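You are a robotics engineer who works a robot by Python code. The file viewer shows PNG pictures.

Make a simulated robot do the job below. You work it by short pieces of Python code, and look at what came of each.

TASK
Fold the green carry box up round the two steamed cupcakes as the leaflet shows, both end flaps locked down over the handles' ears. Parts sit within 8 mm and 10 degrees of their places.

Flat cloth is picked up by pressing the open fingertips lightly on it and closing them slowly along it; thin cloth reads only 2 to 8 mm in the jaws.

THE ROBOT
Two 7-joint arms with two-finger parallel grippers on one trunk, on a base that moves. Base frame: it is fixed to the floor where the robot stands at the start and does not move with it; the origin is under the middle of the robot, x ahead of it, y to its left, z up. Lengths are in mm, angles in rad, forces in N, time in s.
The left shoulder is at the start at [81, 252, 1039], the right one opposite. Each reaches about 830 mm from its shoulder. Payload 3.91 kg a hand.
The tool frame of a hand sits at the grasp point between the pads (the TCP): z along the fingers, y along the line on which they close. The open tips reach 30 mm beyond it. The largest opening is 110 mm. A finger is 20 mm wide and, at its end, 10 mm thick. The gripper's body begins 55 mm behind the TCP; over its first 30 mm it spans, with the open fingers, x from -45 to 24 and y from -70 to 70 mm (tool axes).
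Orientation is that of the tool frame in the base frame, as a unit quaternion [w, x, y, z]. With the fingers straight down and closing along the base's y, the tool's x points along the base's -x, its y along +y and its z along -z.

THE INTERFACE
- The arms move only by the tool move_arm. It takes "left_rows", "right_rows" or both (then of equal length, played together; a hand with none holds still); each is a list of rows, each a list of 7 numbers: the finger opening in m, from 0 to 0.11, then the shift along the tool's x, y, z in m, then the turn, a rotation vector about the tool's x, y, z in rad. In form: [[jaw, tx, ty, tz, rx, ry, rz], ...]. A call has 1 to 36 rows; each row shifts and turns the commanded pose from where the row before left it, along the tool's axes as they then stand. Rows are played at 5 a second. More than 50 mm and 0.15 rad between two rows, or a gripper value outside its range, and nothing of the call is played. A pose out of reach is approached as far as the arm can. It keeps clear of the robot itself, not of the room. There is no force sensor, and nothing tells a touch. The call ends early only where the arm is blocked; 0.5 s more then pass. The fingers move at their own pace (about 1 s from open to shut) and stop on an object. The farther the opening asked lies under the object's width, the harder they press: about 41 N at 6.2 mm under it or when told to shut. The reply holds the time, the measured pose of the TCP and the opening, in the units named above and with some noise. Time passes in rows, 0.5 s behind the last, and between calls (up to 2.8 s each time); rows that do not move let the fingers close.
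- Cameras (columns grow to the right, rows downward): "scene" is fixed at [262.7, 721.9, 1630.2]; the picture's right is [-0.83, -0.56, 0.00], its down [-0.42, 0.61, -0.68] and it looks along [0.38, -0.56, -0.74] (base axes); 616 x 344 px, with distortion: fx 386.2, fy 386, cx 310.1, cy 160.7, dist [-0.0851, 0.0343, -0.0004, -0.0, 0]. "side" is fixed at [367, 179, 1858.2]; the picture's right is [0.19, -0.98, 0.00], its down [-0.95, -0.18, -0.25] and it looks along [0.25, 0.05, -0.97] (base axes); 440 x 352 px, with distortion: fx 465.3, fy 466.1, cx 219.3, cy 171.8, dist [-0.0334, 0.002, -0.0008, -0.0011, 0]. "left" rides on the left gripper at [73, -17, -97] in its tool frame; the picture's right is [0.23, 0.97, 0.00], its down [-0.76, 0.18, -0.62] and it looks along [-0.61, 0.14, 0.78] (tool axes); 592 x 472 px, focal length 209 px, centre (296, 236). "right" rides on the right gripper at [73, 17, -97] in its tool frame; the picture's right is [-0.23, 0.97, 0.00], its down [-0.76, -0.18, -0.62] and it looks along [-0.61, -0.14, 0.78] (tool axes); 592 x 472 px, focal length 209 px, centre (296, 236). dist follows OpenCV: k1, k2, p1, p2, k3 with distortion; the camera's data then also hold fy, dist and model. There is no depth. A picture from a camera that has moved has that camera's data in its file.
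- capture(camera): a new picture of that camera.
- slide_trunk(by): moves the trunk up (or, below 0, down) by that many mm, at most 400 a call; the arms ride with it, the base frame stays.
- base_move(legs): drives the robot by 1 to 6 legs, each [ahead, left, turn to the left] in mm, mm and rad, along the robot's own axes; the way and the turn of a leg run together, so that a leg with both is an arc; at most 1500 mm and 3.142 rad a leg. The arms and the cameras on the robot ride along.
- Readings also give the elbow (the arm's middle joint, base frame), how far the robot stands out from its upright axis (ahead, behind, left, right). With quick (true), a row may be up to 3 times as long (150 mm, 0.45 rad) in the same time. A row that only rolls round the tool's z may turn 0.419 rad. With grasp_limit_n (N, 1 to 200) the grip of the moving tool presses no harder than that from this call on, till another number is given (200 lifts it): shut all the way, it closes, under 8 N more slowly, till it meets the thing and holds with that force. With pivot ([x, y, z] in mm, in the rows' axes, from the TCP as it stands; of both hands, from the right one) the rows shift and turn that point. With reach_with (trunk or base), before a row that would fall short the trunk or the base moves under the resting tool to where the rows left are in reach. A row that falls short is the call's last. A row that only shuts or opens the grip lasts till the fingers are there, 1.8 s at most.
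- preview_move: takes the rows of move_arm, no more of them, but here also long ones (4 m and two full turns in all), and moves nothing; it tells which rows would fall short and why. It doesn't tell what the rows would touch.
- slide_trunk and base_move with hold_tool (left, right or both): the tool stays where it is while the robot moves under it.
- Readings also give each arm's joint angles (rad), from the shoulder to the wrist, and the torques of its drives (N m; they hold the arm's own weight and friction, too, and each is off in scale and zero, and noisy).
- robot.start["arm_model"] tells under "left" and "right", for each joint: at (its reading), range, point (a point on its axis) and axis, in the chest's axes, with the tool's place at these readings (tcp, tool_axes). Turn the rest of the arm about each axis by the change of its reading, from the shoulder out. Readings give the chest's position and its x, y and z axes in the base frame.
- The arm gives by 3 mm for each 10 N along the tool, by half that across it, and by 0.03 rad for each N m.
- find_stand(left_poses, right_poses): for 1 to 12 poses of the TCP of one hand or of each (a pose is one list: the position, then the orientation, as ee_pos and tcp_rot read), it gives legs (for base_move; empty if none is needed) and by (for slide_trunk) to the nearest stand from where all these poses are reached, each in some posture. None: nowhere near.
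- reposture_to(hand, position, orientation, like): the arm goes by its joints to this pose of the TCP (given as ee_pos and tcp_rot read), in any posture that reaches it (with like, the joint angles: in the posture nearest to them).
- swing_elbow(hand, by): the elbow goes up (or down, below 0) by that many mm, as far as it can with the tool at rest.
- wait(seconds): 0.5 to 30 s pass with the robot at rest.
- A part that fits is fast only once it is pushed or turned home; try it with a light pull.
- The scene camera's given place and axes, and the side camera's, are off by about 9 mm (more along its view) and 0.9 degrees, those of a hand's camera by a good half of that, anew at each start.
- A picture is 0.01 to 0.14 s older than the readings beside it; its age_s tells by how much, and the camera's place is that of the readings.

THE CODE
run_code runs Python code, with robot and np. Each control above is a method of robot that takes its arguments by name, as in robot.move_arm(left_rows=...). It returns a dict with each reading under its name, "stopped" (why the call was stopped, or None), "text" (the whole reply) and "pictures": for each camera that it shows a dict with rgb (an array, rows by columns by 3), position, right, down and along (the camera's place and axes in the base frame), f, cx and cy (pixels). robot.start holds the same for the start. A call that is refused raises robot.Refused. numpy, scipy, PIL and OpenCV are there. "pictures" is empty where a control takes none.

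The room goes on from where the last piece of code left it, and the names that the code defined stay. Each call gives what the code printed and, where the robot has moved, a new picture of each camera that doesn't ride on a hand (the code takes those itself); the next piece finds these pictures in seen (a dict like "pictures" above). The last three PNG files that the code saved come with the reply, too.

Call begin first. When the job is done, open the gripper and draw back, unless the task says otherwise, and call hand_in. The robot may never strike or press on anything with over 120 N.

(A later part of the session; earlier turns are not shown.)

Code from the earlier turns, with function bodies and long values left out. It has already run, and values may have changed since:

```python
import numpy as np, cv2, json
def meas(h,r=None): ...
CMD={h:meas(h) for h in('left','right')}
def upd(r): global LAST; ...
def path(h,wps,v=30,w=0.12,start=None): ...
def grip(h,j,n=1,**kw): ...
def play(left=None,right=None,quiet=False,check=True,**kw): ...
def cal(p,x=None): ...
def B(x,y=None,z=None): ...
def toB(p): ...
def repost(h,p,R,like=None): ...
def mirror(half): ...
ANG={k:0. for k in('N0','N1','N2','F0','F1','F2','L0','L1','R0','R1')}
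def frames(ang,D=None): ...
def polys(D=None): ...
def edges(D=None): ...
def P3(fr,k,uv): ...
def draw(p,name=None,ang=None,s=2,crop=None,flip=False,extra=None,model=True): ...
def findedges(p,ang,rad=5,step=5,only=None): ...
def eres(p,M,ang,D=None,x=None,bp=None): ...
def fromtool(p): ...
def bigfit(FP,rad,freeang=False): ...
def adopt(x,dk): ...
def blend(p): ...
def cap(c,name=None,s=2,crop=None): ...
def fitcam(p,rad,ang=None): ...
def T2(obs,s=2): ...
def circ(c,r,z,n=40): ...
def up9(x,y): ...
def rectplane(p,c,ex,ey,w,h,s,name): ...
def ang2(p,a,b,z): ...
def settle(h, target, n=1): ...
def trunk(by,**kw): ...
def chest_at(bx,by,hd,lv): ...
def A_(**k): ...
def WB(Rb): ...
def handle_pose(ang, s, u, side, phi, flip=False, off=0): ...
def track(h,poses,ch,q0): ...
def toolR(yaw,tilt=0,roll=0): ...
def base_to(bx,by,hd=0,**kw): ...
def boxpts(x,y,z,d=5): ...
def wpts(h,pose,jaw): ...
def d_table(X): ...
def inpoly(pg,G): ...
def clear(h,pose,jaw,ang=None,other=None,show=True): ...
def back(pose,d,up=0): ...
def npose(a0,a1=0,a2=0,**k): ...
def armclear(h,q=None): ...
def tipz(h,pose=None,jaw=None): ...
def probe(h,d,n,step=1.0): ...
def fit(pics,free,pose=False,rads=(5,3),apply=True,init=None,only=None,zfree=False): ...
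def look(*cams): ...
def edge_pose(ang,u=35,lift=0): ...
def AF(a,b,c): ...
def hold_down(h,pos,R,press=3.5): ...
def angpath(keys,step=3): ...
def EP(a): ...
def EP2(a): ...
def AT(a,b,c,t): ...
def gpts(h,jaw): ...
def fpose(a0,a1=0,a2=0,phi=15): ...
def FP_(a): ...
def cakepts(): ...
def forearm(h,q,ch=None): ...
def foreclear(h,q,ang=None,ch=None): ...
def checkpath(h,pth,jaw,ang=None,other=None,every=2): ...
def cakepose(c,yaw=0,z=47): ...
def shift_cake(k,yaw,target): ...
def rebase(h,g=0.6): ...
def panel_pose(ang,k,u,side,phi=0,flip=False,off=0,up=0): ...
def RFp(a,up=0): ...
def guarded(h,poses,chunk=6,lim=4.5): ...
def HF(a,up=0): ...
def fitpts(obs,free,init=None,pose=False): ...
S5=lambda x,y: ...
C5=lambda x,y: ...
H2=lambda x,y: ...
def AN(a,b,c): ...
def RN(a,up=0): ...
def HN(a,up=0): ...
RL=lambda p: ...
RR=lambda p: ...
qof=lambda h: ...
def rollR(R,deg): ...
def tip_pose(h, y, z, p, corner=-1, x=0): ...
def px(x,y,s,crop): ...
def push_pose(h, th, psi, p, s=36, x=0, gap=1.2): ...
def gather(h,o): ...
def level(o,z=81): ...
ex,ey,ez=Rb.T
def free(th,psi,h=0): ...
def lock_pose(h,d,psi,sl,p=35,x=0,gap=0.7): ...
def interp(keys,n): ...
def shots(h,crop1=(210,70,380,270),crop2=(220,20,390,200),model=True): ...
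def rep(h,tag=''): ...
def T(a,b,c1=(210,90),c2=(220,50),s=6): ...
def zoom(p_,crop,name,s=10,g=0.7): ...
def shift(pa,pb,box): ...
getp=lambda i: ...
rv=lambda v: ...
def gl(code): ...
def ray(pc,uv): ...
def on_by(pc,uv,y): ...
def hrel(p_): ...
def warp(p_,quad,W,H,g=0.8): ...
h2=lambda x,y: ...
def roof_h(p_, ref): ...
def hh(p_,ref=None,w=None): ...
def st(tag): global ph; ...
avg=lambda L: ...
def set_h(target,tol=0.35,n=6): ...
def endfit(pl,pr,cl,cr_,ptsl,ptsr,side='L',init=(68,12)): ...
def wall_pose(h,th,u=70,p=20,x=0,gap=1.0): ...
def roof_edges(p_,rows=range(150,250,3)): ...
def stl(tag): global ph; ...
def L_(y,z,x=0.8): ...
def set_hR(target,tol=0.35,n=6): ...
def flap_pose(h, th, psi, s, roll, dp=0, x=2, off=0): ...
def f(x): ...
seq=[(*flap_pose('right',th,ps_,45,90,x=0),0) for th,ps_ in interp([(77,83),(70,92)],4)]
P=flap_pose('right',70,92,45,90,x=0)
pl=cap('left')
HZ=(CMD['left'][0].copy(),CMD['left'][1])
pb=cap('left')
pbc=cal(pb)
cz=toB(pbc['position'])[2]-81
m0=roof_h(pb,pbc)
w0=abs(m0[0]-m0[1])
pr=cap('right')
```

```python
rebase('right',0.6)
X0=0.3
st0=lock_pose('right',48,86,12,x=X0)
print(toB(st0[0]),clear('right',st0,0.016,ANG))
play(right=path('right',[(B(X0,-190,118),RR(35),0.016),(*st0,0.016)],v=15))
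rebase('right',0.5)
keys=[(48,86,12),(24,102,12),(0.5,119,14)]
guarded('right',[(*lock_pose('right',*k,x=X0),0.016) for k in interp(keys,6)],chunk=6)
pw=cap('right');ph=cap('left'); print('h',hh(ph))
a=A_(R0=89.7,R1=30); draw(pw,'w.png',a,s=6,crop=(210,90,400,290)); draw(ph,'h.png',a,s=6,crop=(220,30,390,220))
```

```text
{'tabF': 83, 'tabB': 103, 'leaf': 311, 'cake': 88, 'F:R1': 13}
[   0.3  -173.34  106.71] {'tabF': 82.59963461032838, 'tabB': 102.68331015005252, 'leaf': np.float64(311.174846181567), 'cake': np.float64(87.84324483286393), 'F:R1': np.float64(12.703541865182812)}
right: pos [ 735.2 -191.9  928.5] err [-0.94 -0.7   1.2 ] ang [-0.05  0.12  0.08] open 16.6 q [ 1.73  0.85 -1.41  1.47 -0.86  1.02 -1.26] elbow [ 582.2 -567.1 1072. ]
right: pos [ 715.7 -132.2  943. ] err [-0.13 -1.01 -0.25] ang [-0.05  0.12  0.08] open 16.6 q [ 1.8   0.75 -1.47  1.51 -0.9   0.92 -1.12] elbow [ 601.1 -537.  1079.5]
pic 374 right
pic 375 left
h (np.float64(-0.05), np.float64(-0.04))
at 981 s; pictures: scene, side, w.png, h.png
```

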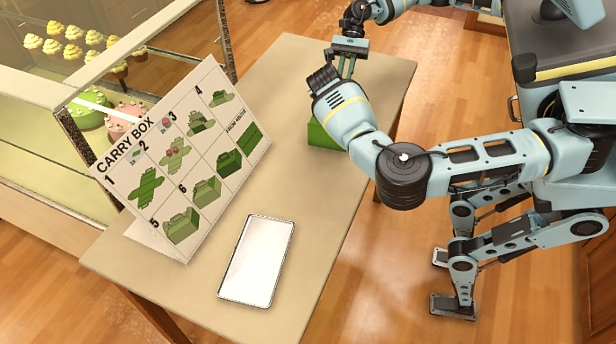

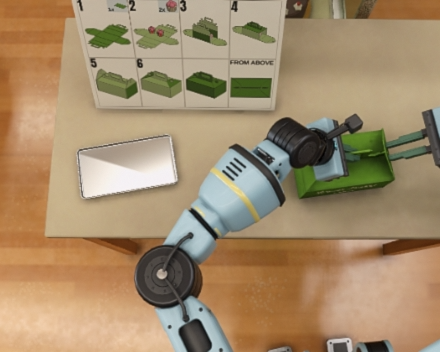

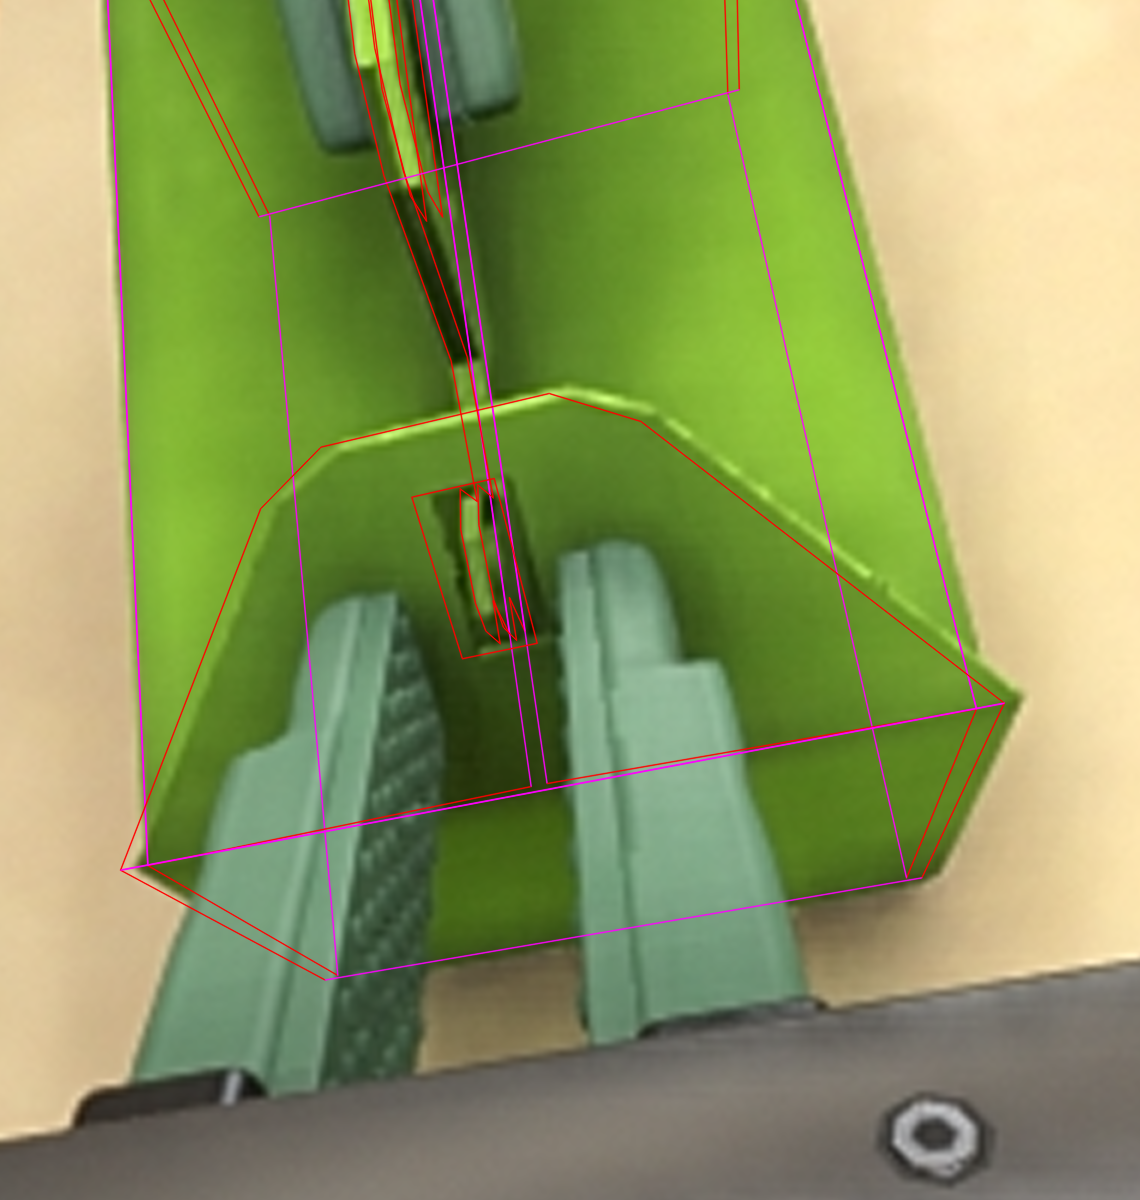

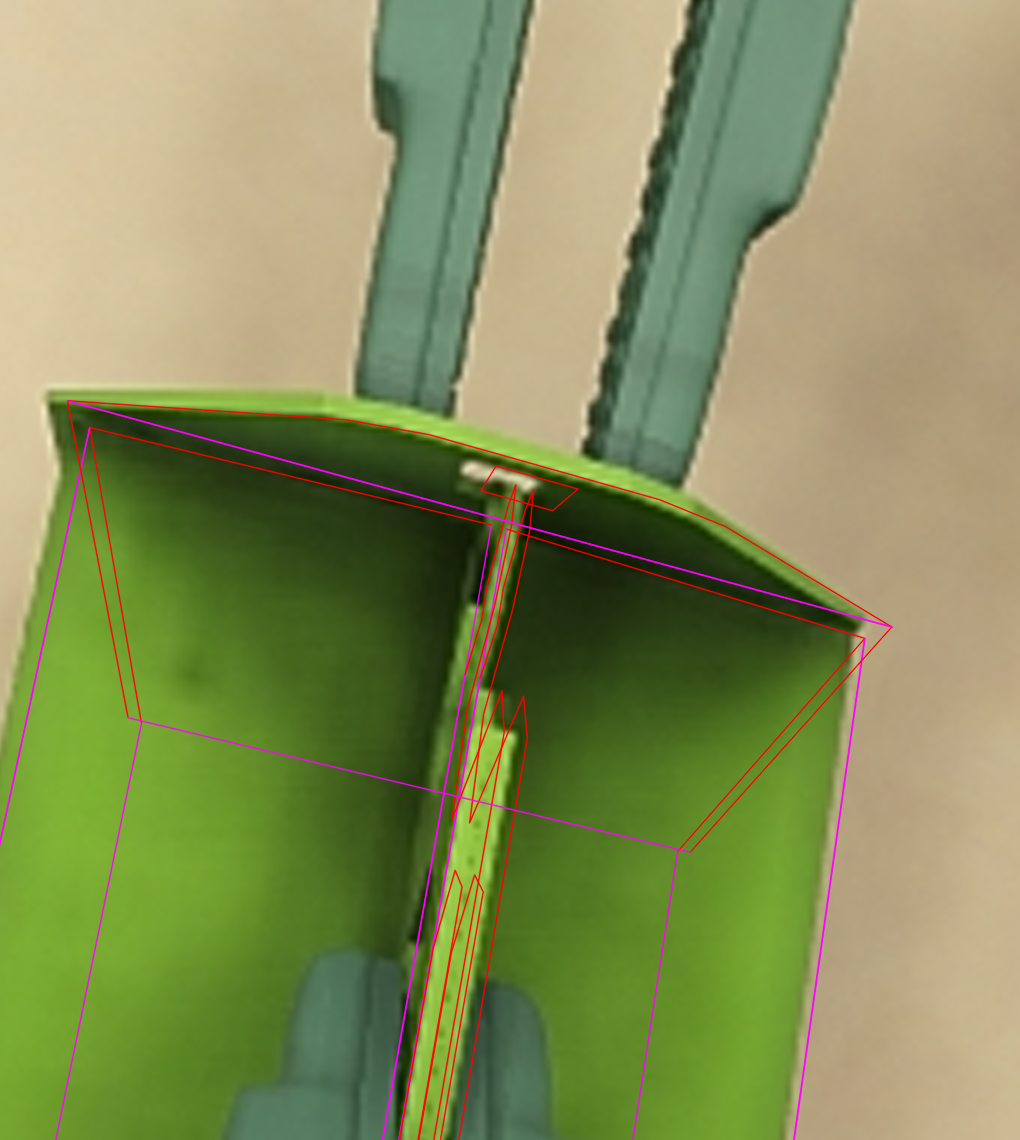

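```python
phHome=ph
CB2=(222,88,240,104); CB3=(355,124,372,142)
play(left=[(CMD['left'][0]+ex*1.1,HZ[1],0.0)]*2,quiet=True)
ph=cap('left'); print('h',hh(ph),shift(phHome,ph,CB2),shift(phHome,ph,CB3))
X0=1.0
keys=[(0.5,119,14),(0.5,124,25),(1.5,128,33),(3,135,34),(4.5,143,33)]
guarded('right',[(*lock_pose('right',*k,x=X0),0.016) for k in interp(keys,3)],chunk=6)
pw=cap('right');ph=cap('left'); print('h',hh(ph),shift(phHome,ph,CB2),shift(phHome,ph,CB3)); rep('right')
a=A_(R0=87,R1=56); draw(pw,'w.png',a,s=8,crop=(230,130,380,280)); draw(ph,'h.png',a,s=7,crop=(220,50,390,200))
```

```text
pic 376 left
h (np.float64(-0.02), np.float64(-0.08)) (0.0, -0.125, 1.0) (0.125, -0.125, 1.0)
right: pos [ 710.8 -115.1  949.2] err [-0.06 -0.79 -0.75] ang [-0.07  0.2  -0.06] open 16.6 q [ 1.82  0.72 -1.47  1.51 -0.92  0.91 -1.08] elbow [ 603.7 -527.6 1079.9]
pic 377 right
pic 378 left
h (np.float64(0.03), np.float64(-0.08)) (0.25, -3.875, 0.88) (0.125, -2.625, 0.87)
 holder [  2.1   9.1 126.9] work [  0.7 -93.1 128.6] err [-0.3 -0.7 -0.7] [17.9  1.   7.9  0.6]
at 985 s; pictures: scene, side, w.png, h.png
```

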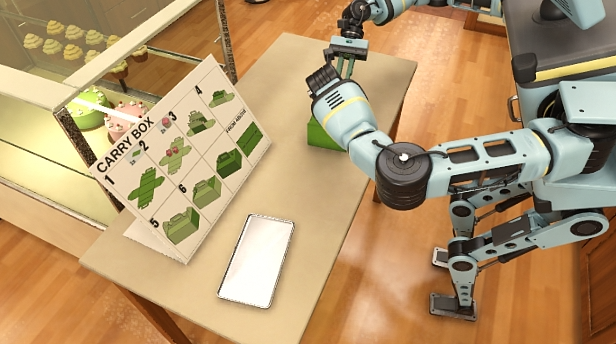

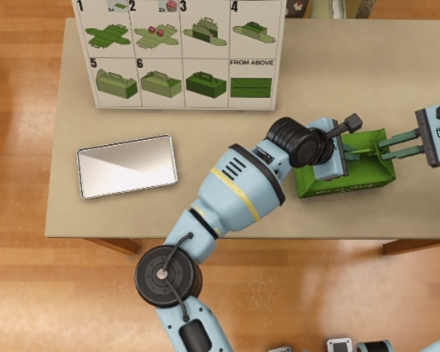

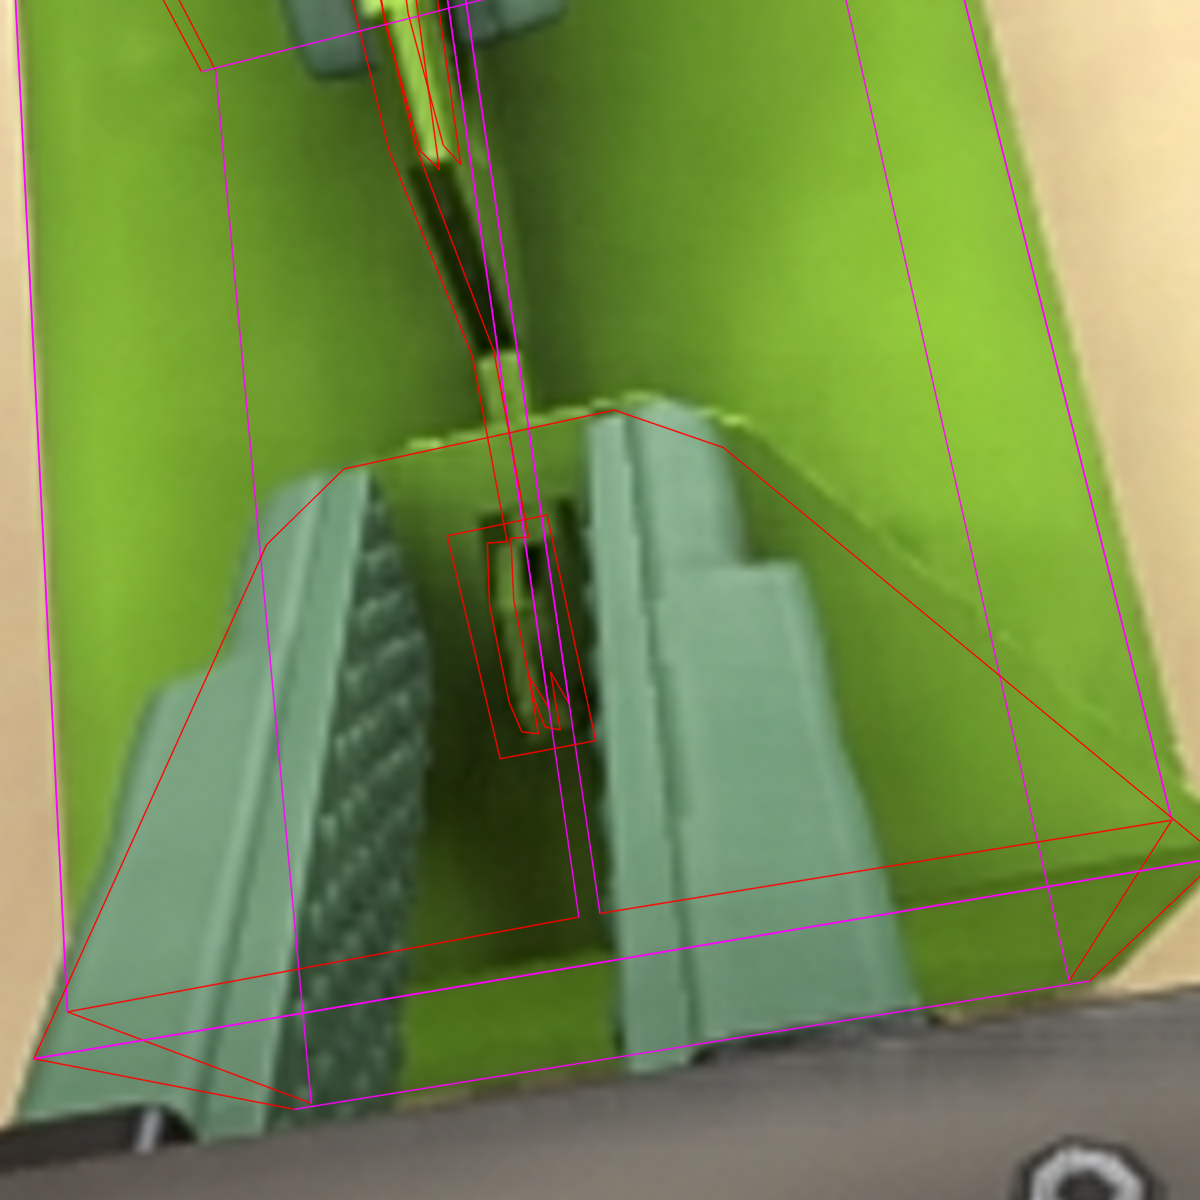

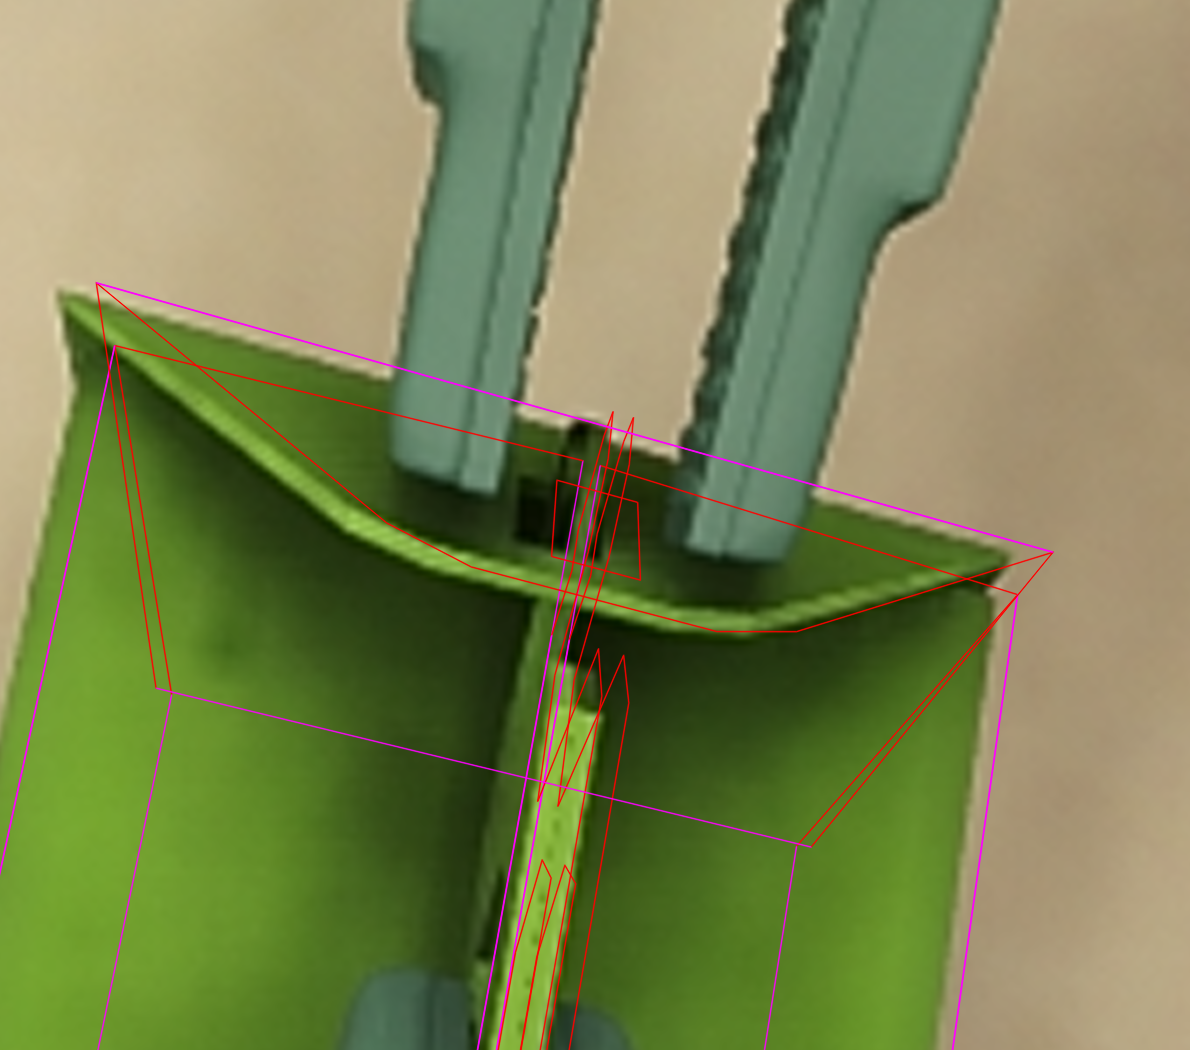

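```python
def st2(tag=''):
    global ph
    ph=cap('left'); print(tag,'h',[float(x) for x in hh(ph)],'hinge',shift(phHome,ph,CB2),shift(phHome,ph,CB3)); rep('right')
keys=[(4.5,143,33),(5,150,33),(5,156,32.5),(5,161,32)]
seq=[(*lock_pose('right',*k,x=X0),0.016) for k in interp(keys,2)]
print([np.round(toB(s[0]),1) for s in seq])
play(right=seq,quiet=True); st2()
pw=cap('right')
a=A_(R0=87,R1=73); draw(pw,'w.png',a,s=8,crop=(230,130,380,280)); draw(ph,'h.png',a,s=7,crop=(220,50,390,200)); zoom(pw,(255,170,335,250),'z.png',12,g=0.55)
```

```text
[array([  1. , -91.5, 127.7]), array([  1. , -90.6, 126. ]), array([  1. , -90. , 124.4]), array([  1. , -89.4, 122.8]), array([  1. , -89.1, 121.4]), array([  1. , -88.8, 120. ])]
pic 379 left
 h [0.03, -0.13] hinge (0.75, -5.25, 0.89) (0.375, -4.5, 0.86)
 holder [  2.1   8.8 126.8] work [  0.6 -89.2 120. ] err [-0.4 -0.4  0. ] [17.9  1.4  6.9  1.3]
pic 380 right
at 987 s; pictures: scene, side, w.png, h.png, z.png
```

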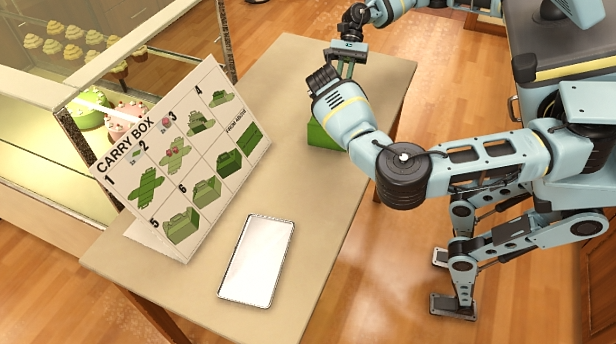

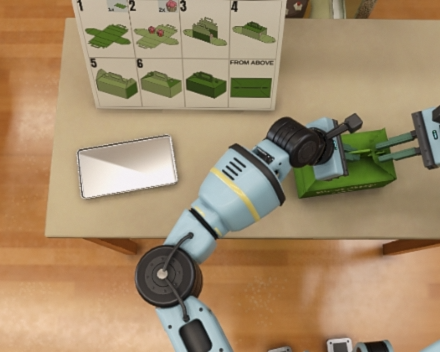

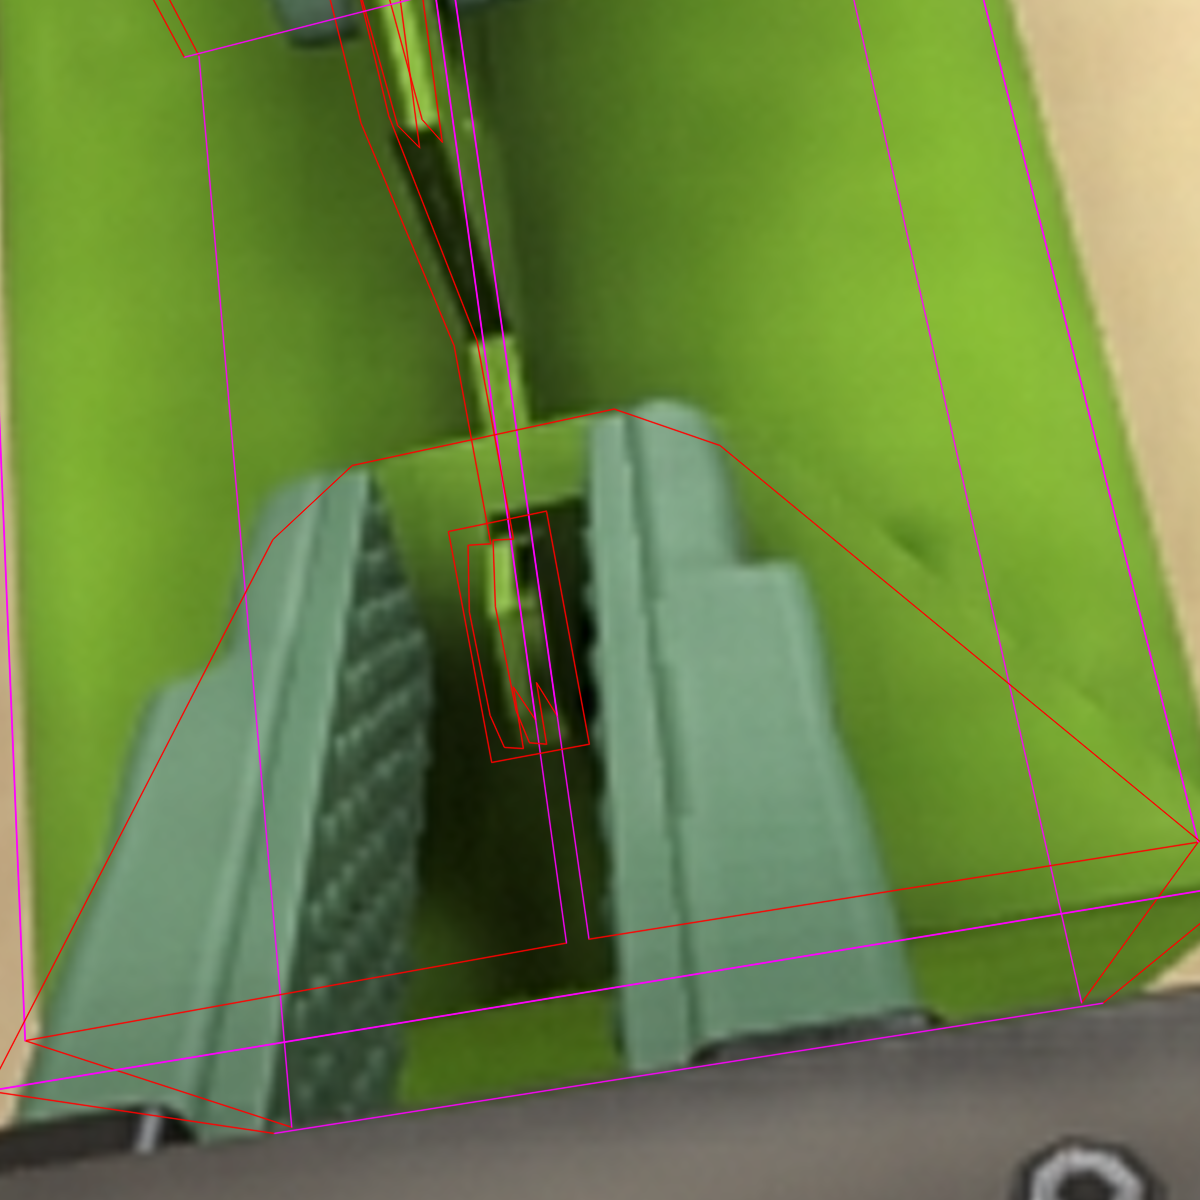

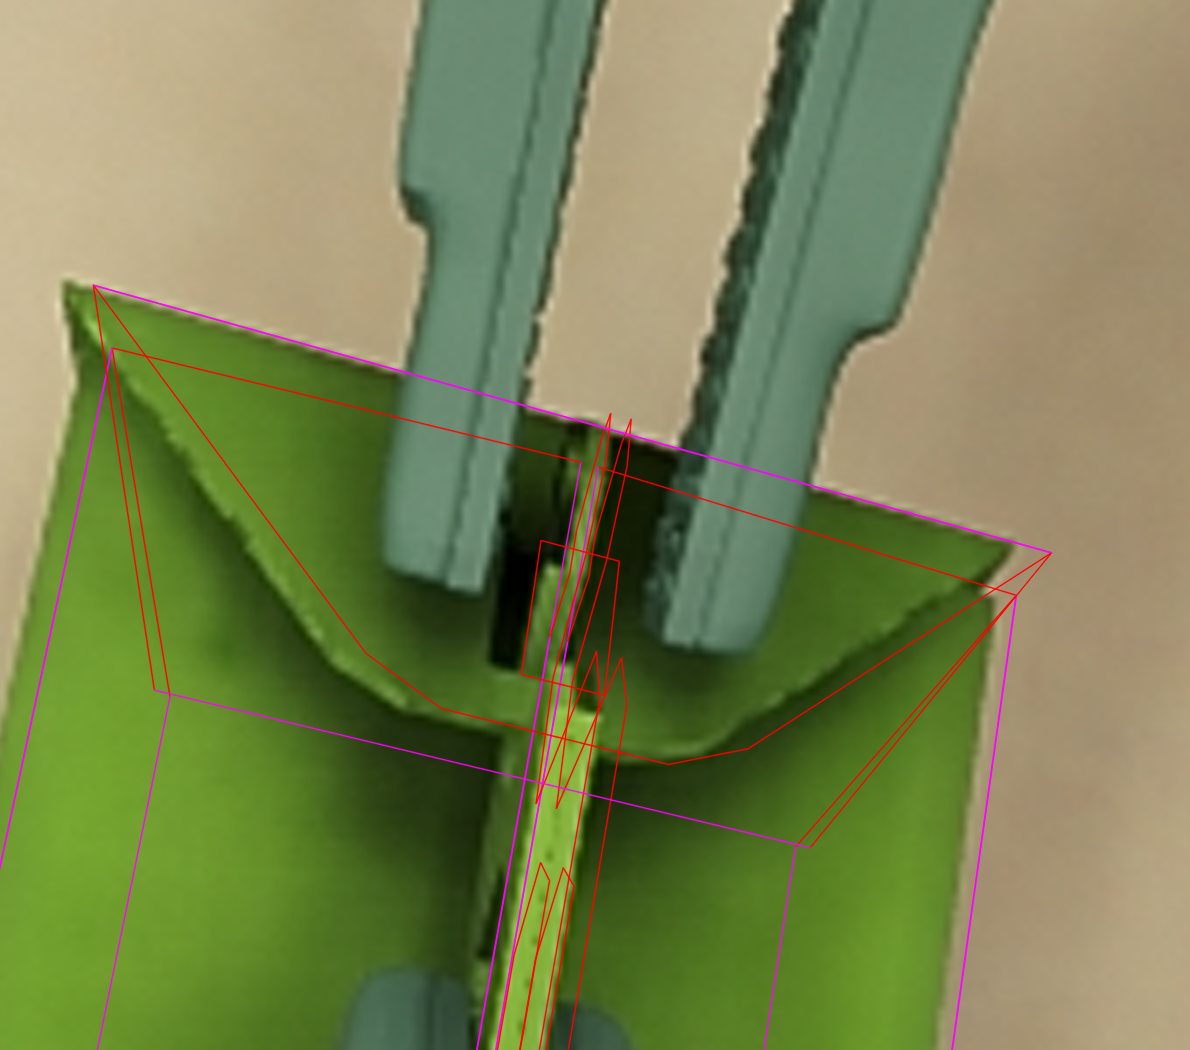

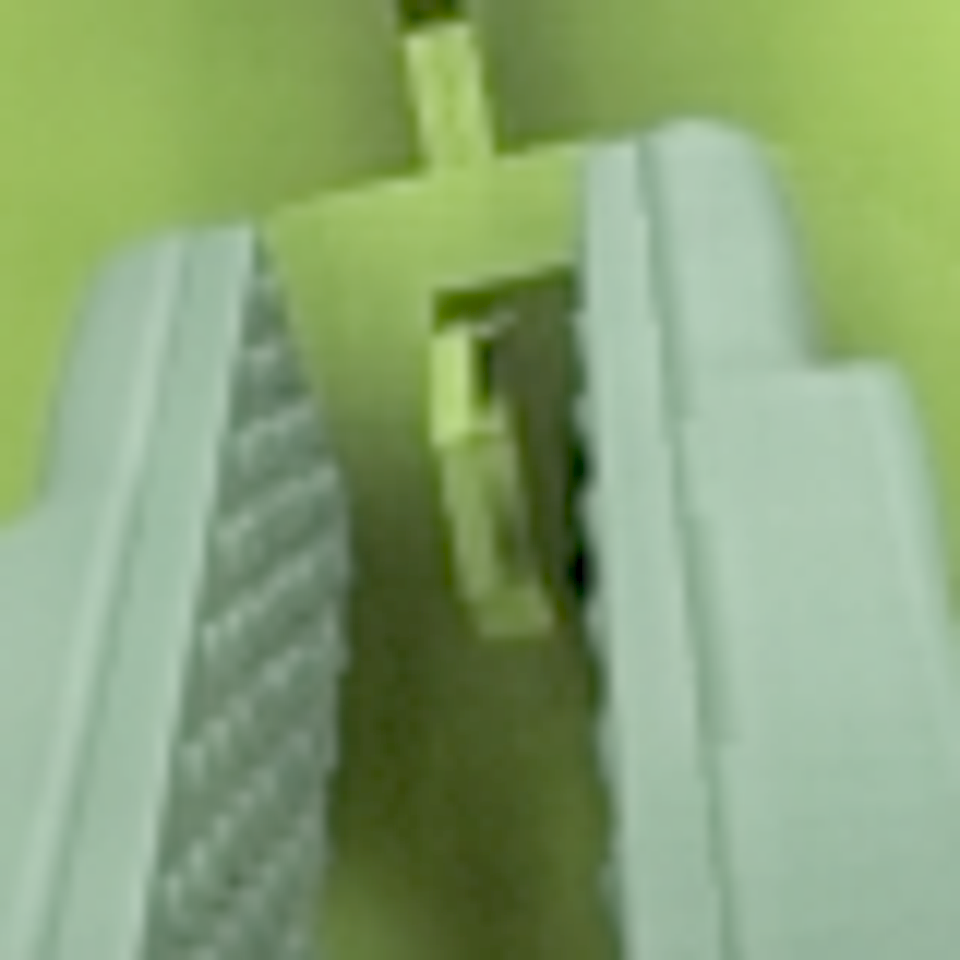

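```python
RRk=RR(35)
def R_(y,z): return (B(X0,-y,z),RRk,0.016)
y,z=88.6,118.6
play(right=[R_(y,z)],quiet=True); st2('seat')
for i in range(5):
    y-=1.6; z+=0.25
    play(right=[R_(y,z)],quiet=True); st2('%.1f %.1f'%(y,z))
    sh=(shift(phHome,ph,CB2)[1]+shift(phHome,ph,CB3)[1])/2
    if sh>-0.9: break
pw=cap('right')
zoom(ph,(220,50,390,200),'h.png',7); zoom(pw,(255,170,335,250),'z.png',12,g=0.55)
```

```text
pic 381 left
seat h [-0.01, -0.14] hinge (0.75, -5.125, 0.91) (0.375, -4.5, 0.86)
 holder [  2.1   8.8 126.8] work [  1.3 -87.9 118.2] err [ 0.3  0.7 -0.4] [16.9  2.   7.2  1.3]
pic 382 left
87.0 118.8 h [0.0, -0.14] hinge (0.375, -3.875, 0.91) (0.25, -3.0, 0.88)
 holder [  2.    8.8 126.8] work [  1.9 -87.4 118.7] err [ 0.9 -0.4 -0.1] [17.3  0.7  6.7  0.7]
pic 383 left
85.4 119.1 h [0.02, -0.11] hinge (0.0, -2.5, 0.92) (0.25, -1.75, 0.9)
 holder [  2.    8.8 126.8] work [  1.2 -85.9 118.8] err [ 0.2 -0.5 -0.3] [17.4  0.2  6.   1.9]
pic 384 left
83.8 119.3 h [0.05, -0.12] hinge (-0.375, 0.0, 0.9) (0.125, 0.125, 0.92)
 holder [  2.1   9.  126.8] work [  1.1 -84.9 118.4] err [ 0.1 -1.1 -0.9] [17.2  1.2  6.4  1. ]
pic 385 right
at 989 s; pictures: scene, side, h.png, z.png
```

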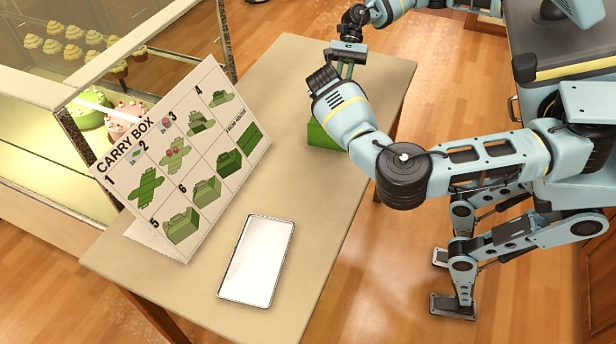

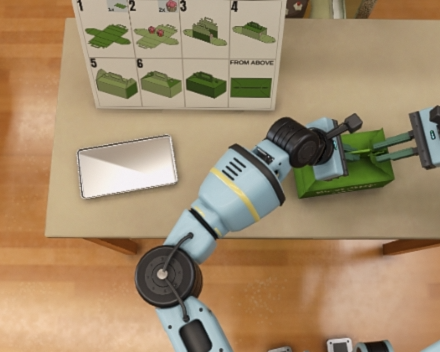

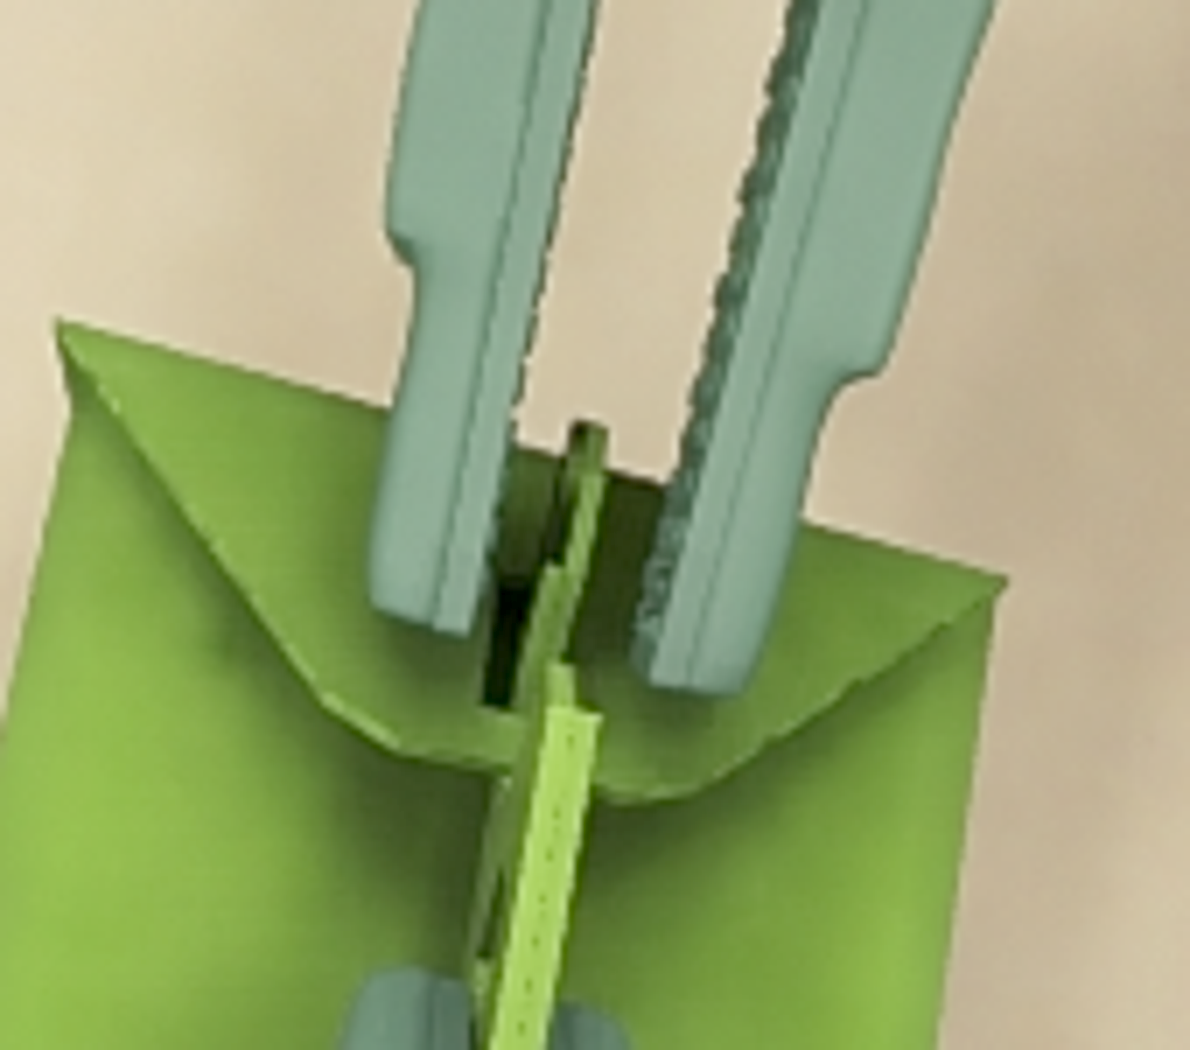

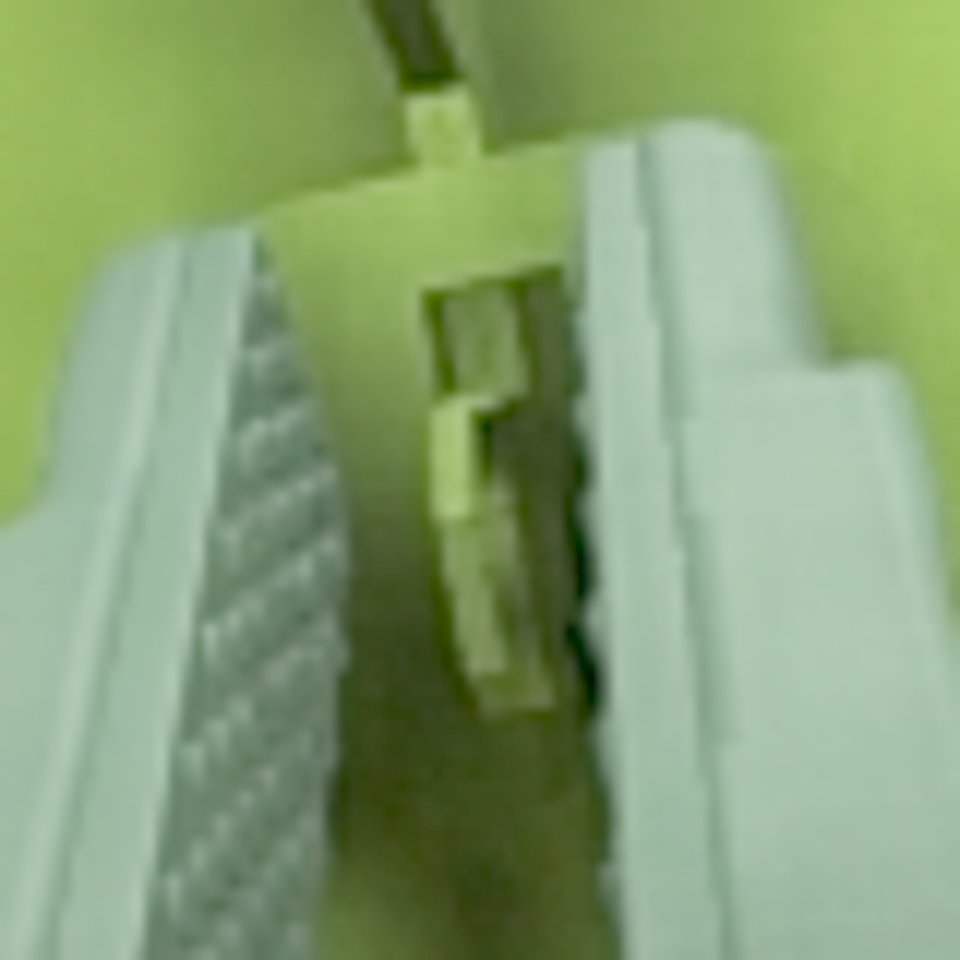

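```python
play(right=[R_(82.7,119.8)],quiet=True); st2('more')
play(right=[R_(82.3,121),R_(82,123),R_(82,126),R_(84,132),R_(90,140)],quiet=True); st2('off')
play(right=path('right',[(B(X0,-140,150),RR(30),0.024)],v=15),quiet=True); st2('away')
pw=cap('right')
zoom(ph,(220,50,390,200),'h.png',7); zoom(pw,(200,40,400,290),'z.png',5)
```

```text
pic 386 left
more h [0.05, -0.12] hinge (-0.375, 0.0, 0.91) (0.125, 0.125, 0.92)
 holder [  2.    9.  126.8] work [  1.2 -84.9 118.5] err [ 0.2 -2.2 -1.3] [17.8 -0.1  7.1  2.5]
pic 387 left
off h [0.04, -0.08] hinge (-0.375, 0.125, 0.91) (0.125, 0.5, 0.88)
 holder [  2.    8.8 127.9] work [  0.8 -90.1 139.6] err [-0.2 -0.1 -0.4] [19.2  1.5  8.1  1. ]
pic 388 left
away h [-0.04, -0.1] hinge (-0.5, 0.0, 0.86) (0.125, 0.625, 0.86)
 holder [  2.    9.  127.8] work [   0.6 -140.2  149.7] err [-0.4 -0.2 -0.3] [17.8  2.1  8.   1.6]
pic 389 right
at 992 s; pictures: scene, side, h.png, z.png
```

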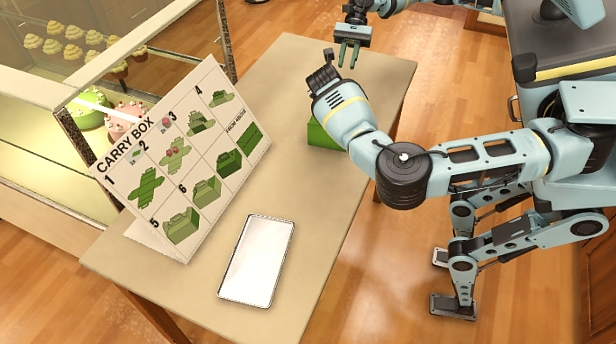

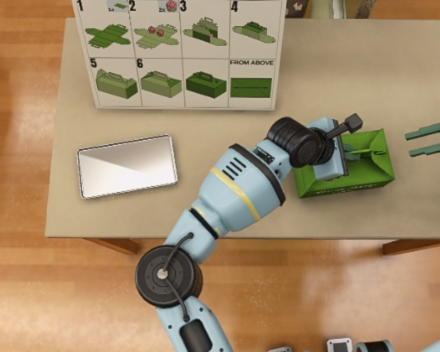

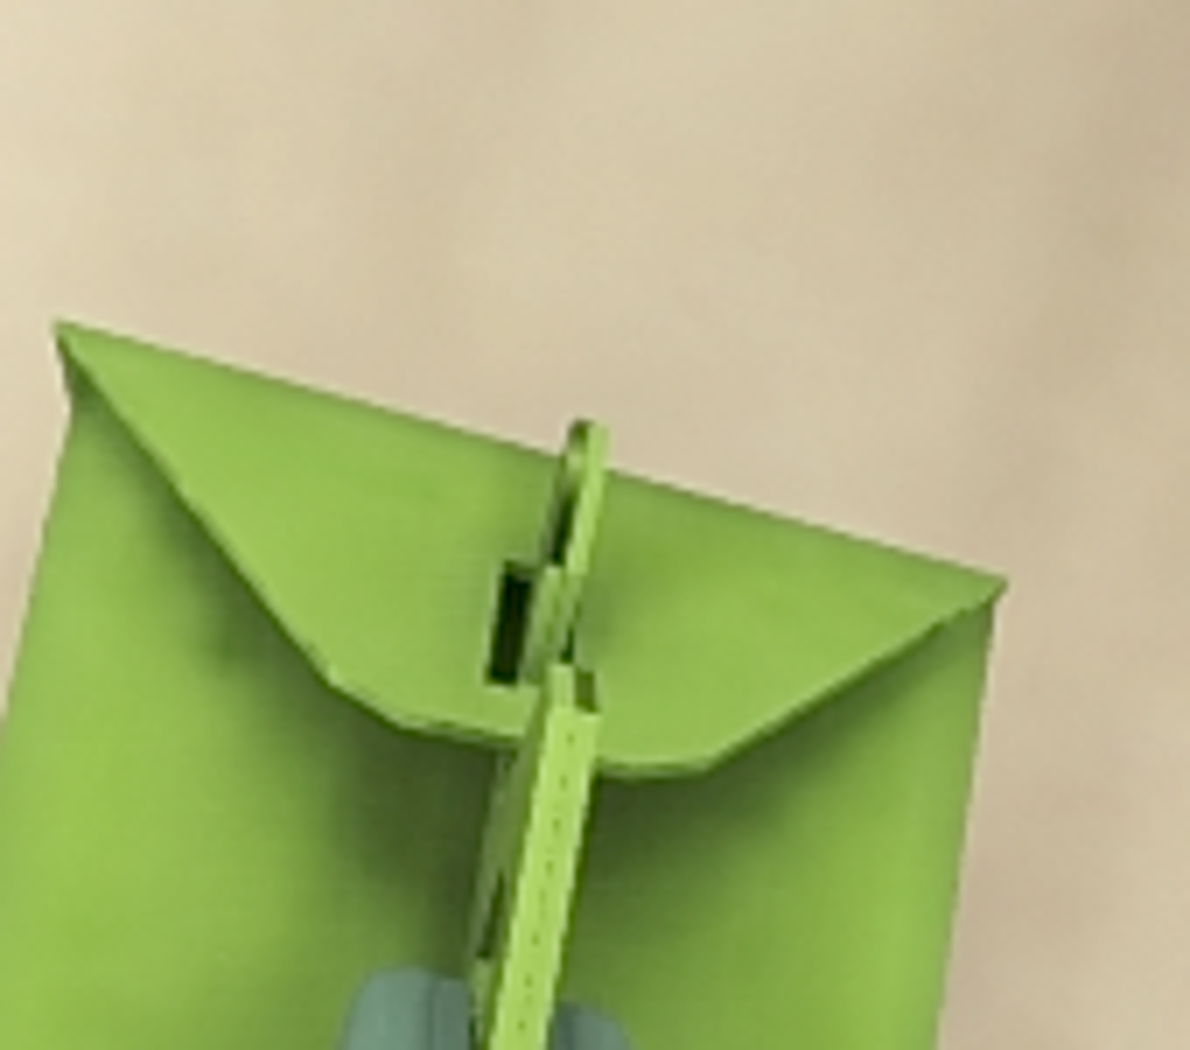

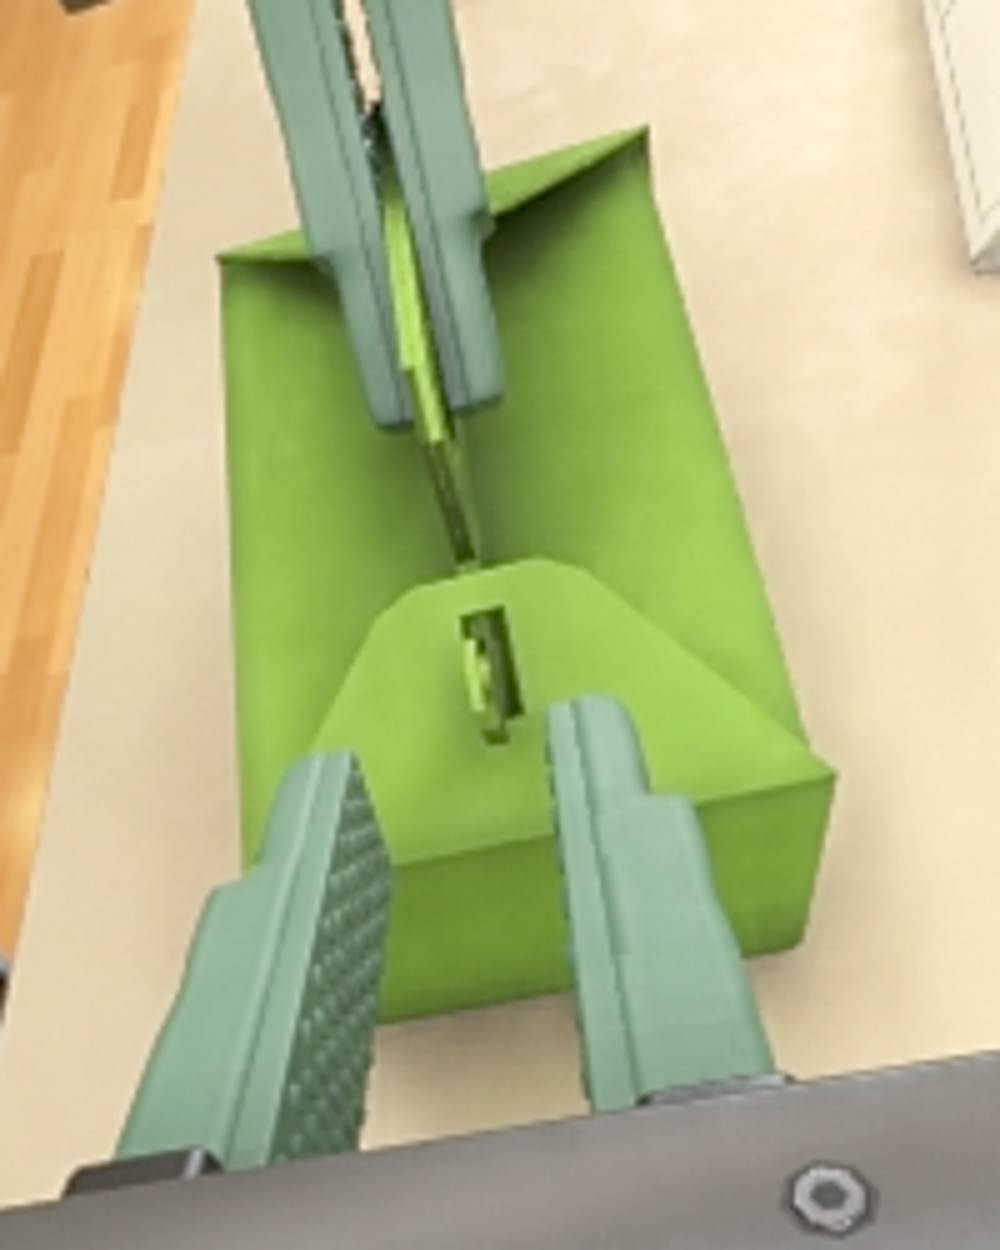

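```python
pw0=pw
p,R=CMD['left']
play(left=[(p,R,j) for j in (0.005,0.007,0.007,0.0105,0.014,0.018,0.022,0.026,0.030,0.030)],quiet=True)
pw1=cap('right')
play(left=path('left',[(B(1,25,155),RL(45),0.03),(B(1,55,195),RL(45),0.03),(B(1,120,190),RL(38),0.03),(B(1,145,152),RL(30),0.024)],v=15))
pl0=cap('left'); pw2=cap('right')
RC=(358,186,374,202); LC=(322,58,336,74); LC2=(238,85,254,98)
for q in (pw1,pw2): print(shift(pw0,q,RC),shift(pw0,q,LC),shift(pw0,q,LC2))
zoom(pw2,(200,40,400,290),'r.png',5); zoom(pl0,(190,40,390,290),'l.png',5)
```

```text
pic 390 right
left: pos [635.8 112.  972.8] err [1.06 1.44 0.21] ang [ 0.18 -0.25  0.35] open 23.9 q [ 1.69  0.79 -1.24  1.48  2.24 -1.05  1.97] elbow [ 279.9  333.2 1060. ]
pic 391 left
pic 392 right
(0.875, 0.25, 1.0) (0.625, 0.0, 1.0) (0.125, 0.25, 0.82)
(0.75, 0.375, 0.99) (0.625, 0.125, 1.0) (0.375, 0.0, 0.99)
at 998 s; pictures: scene, side, r.png, l.png
```

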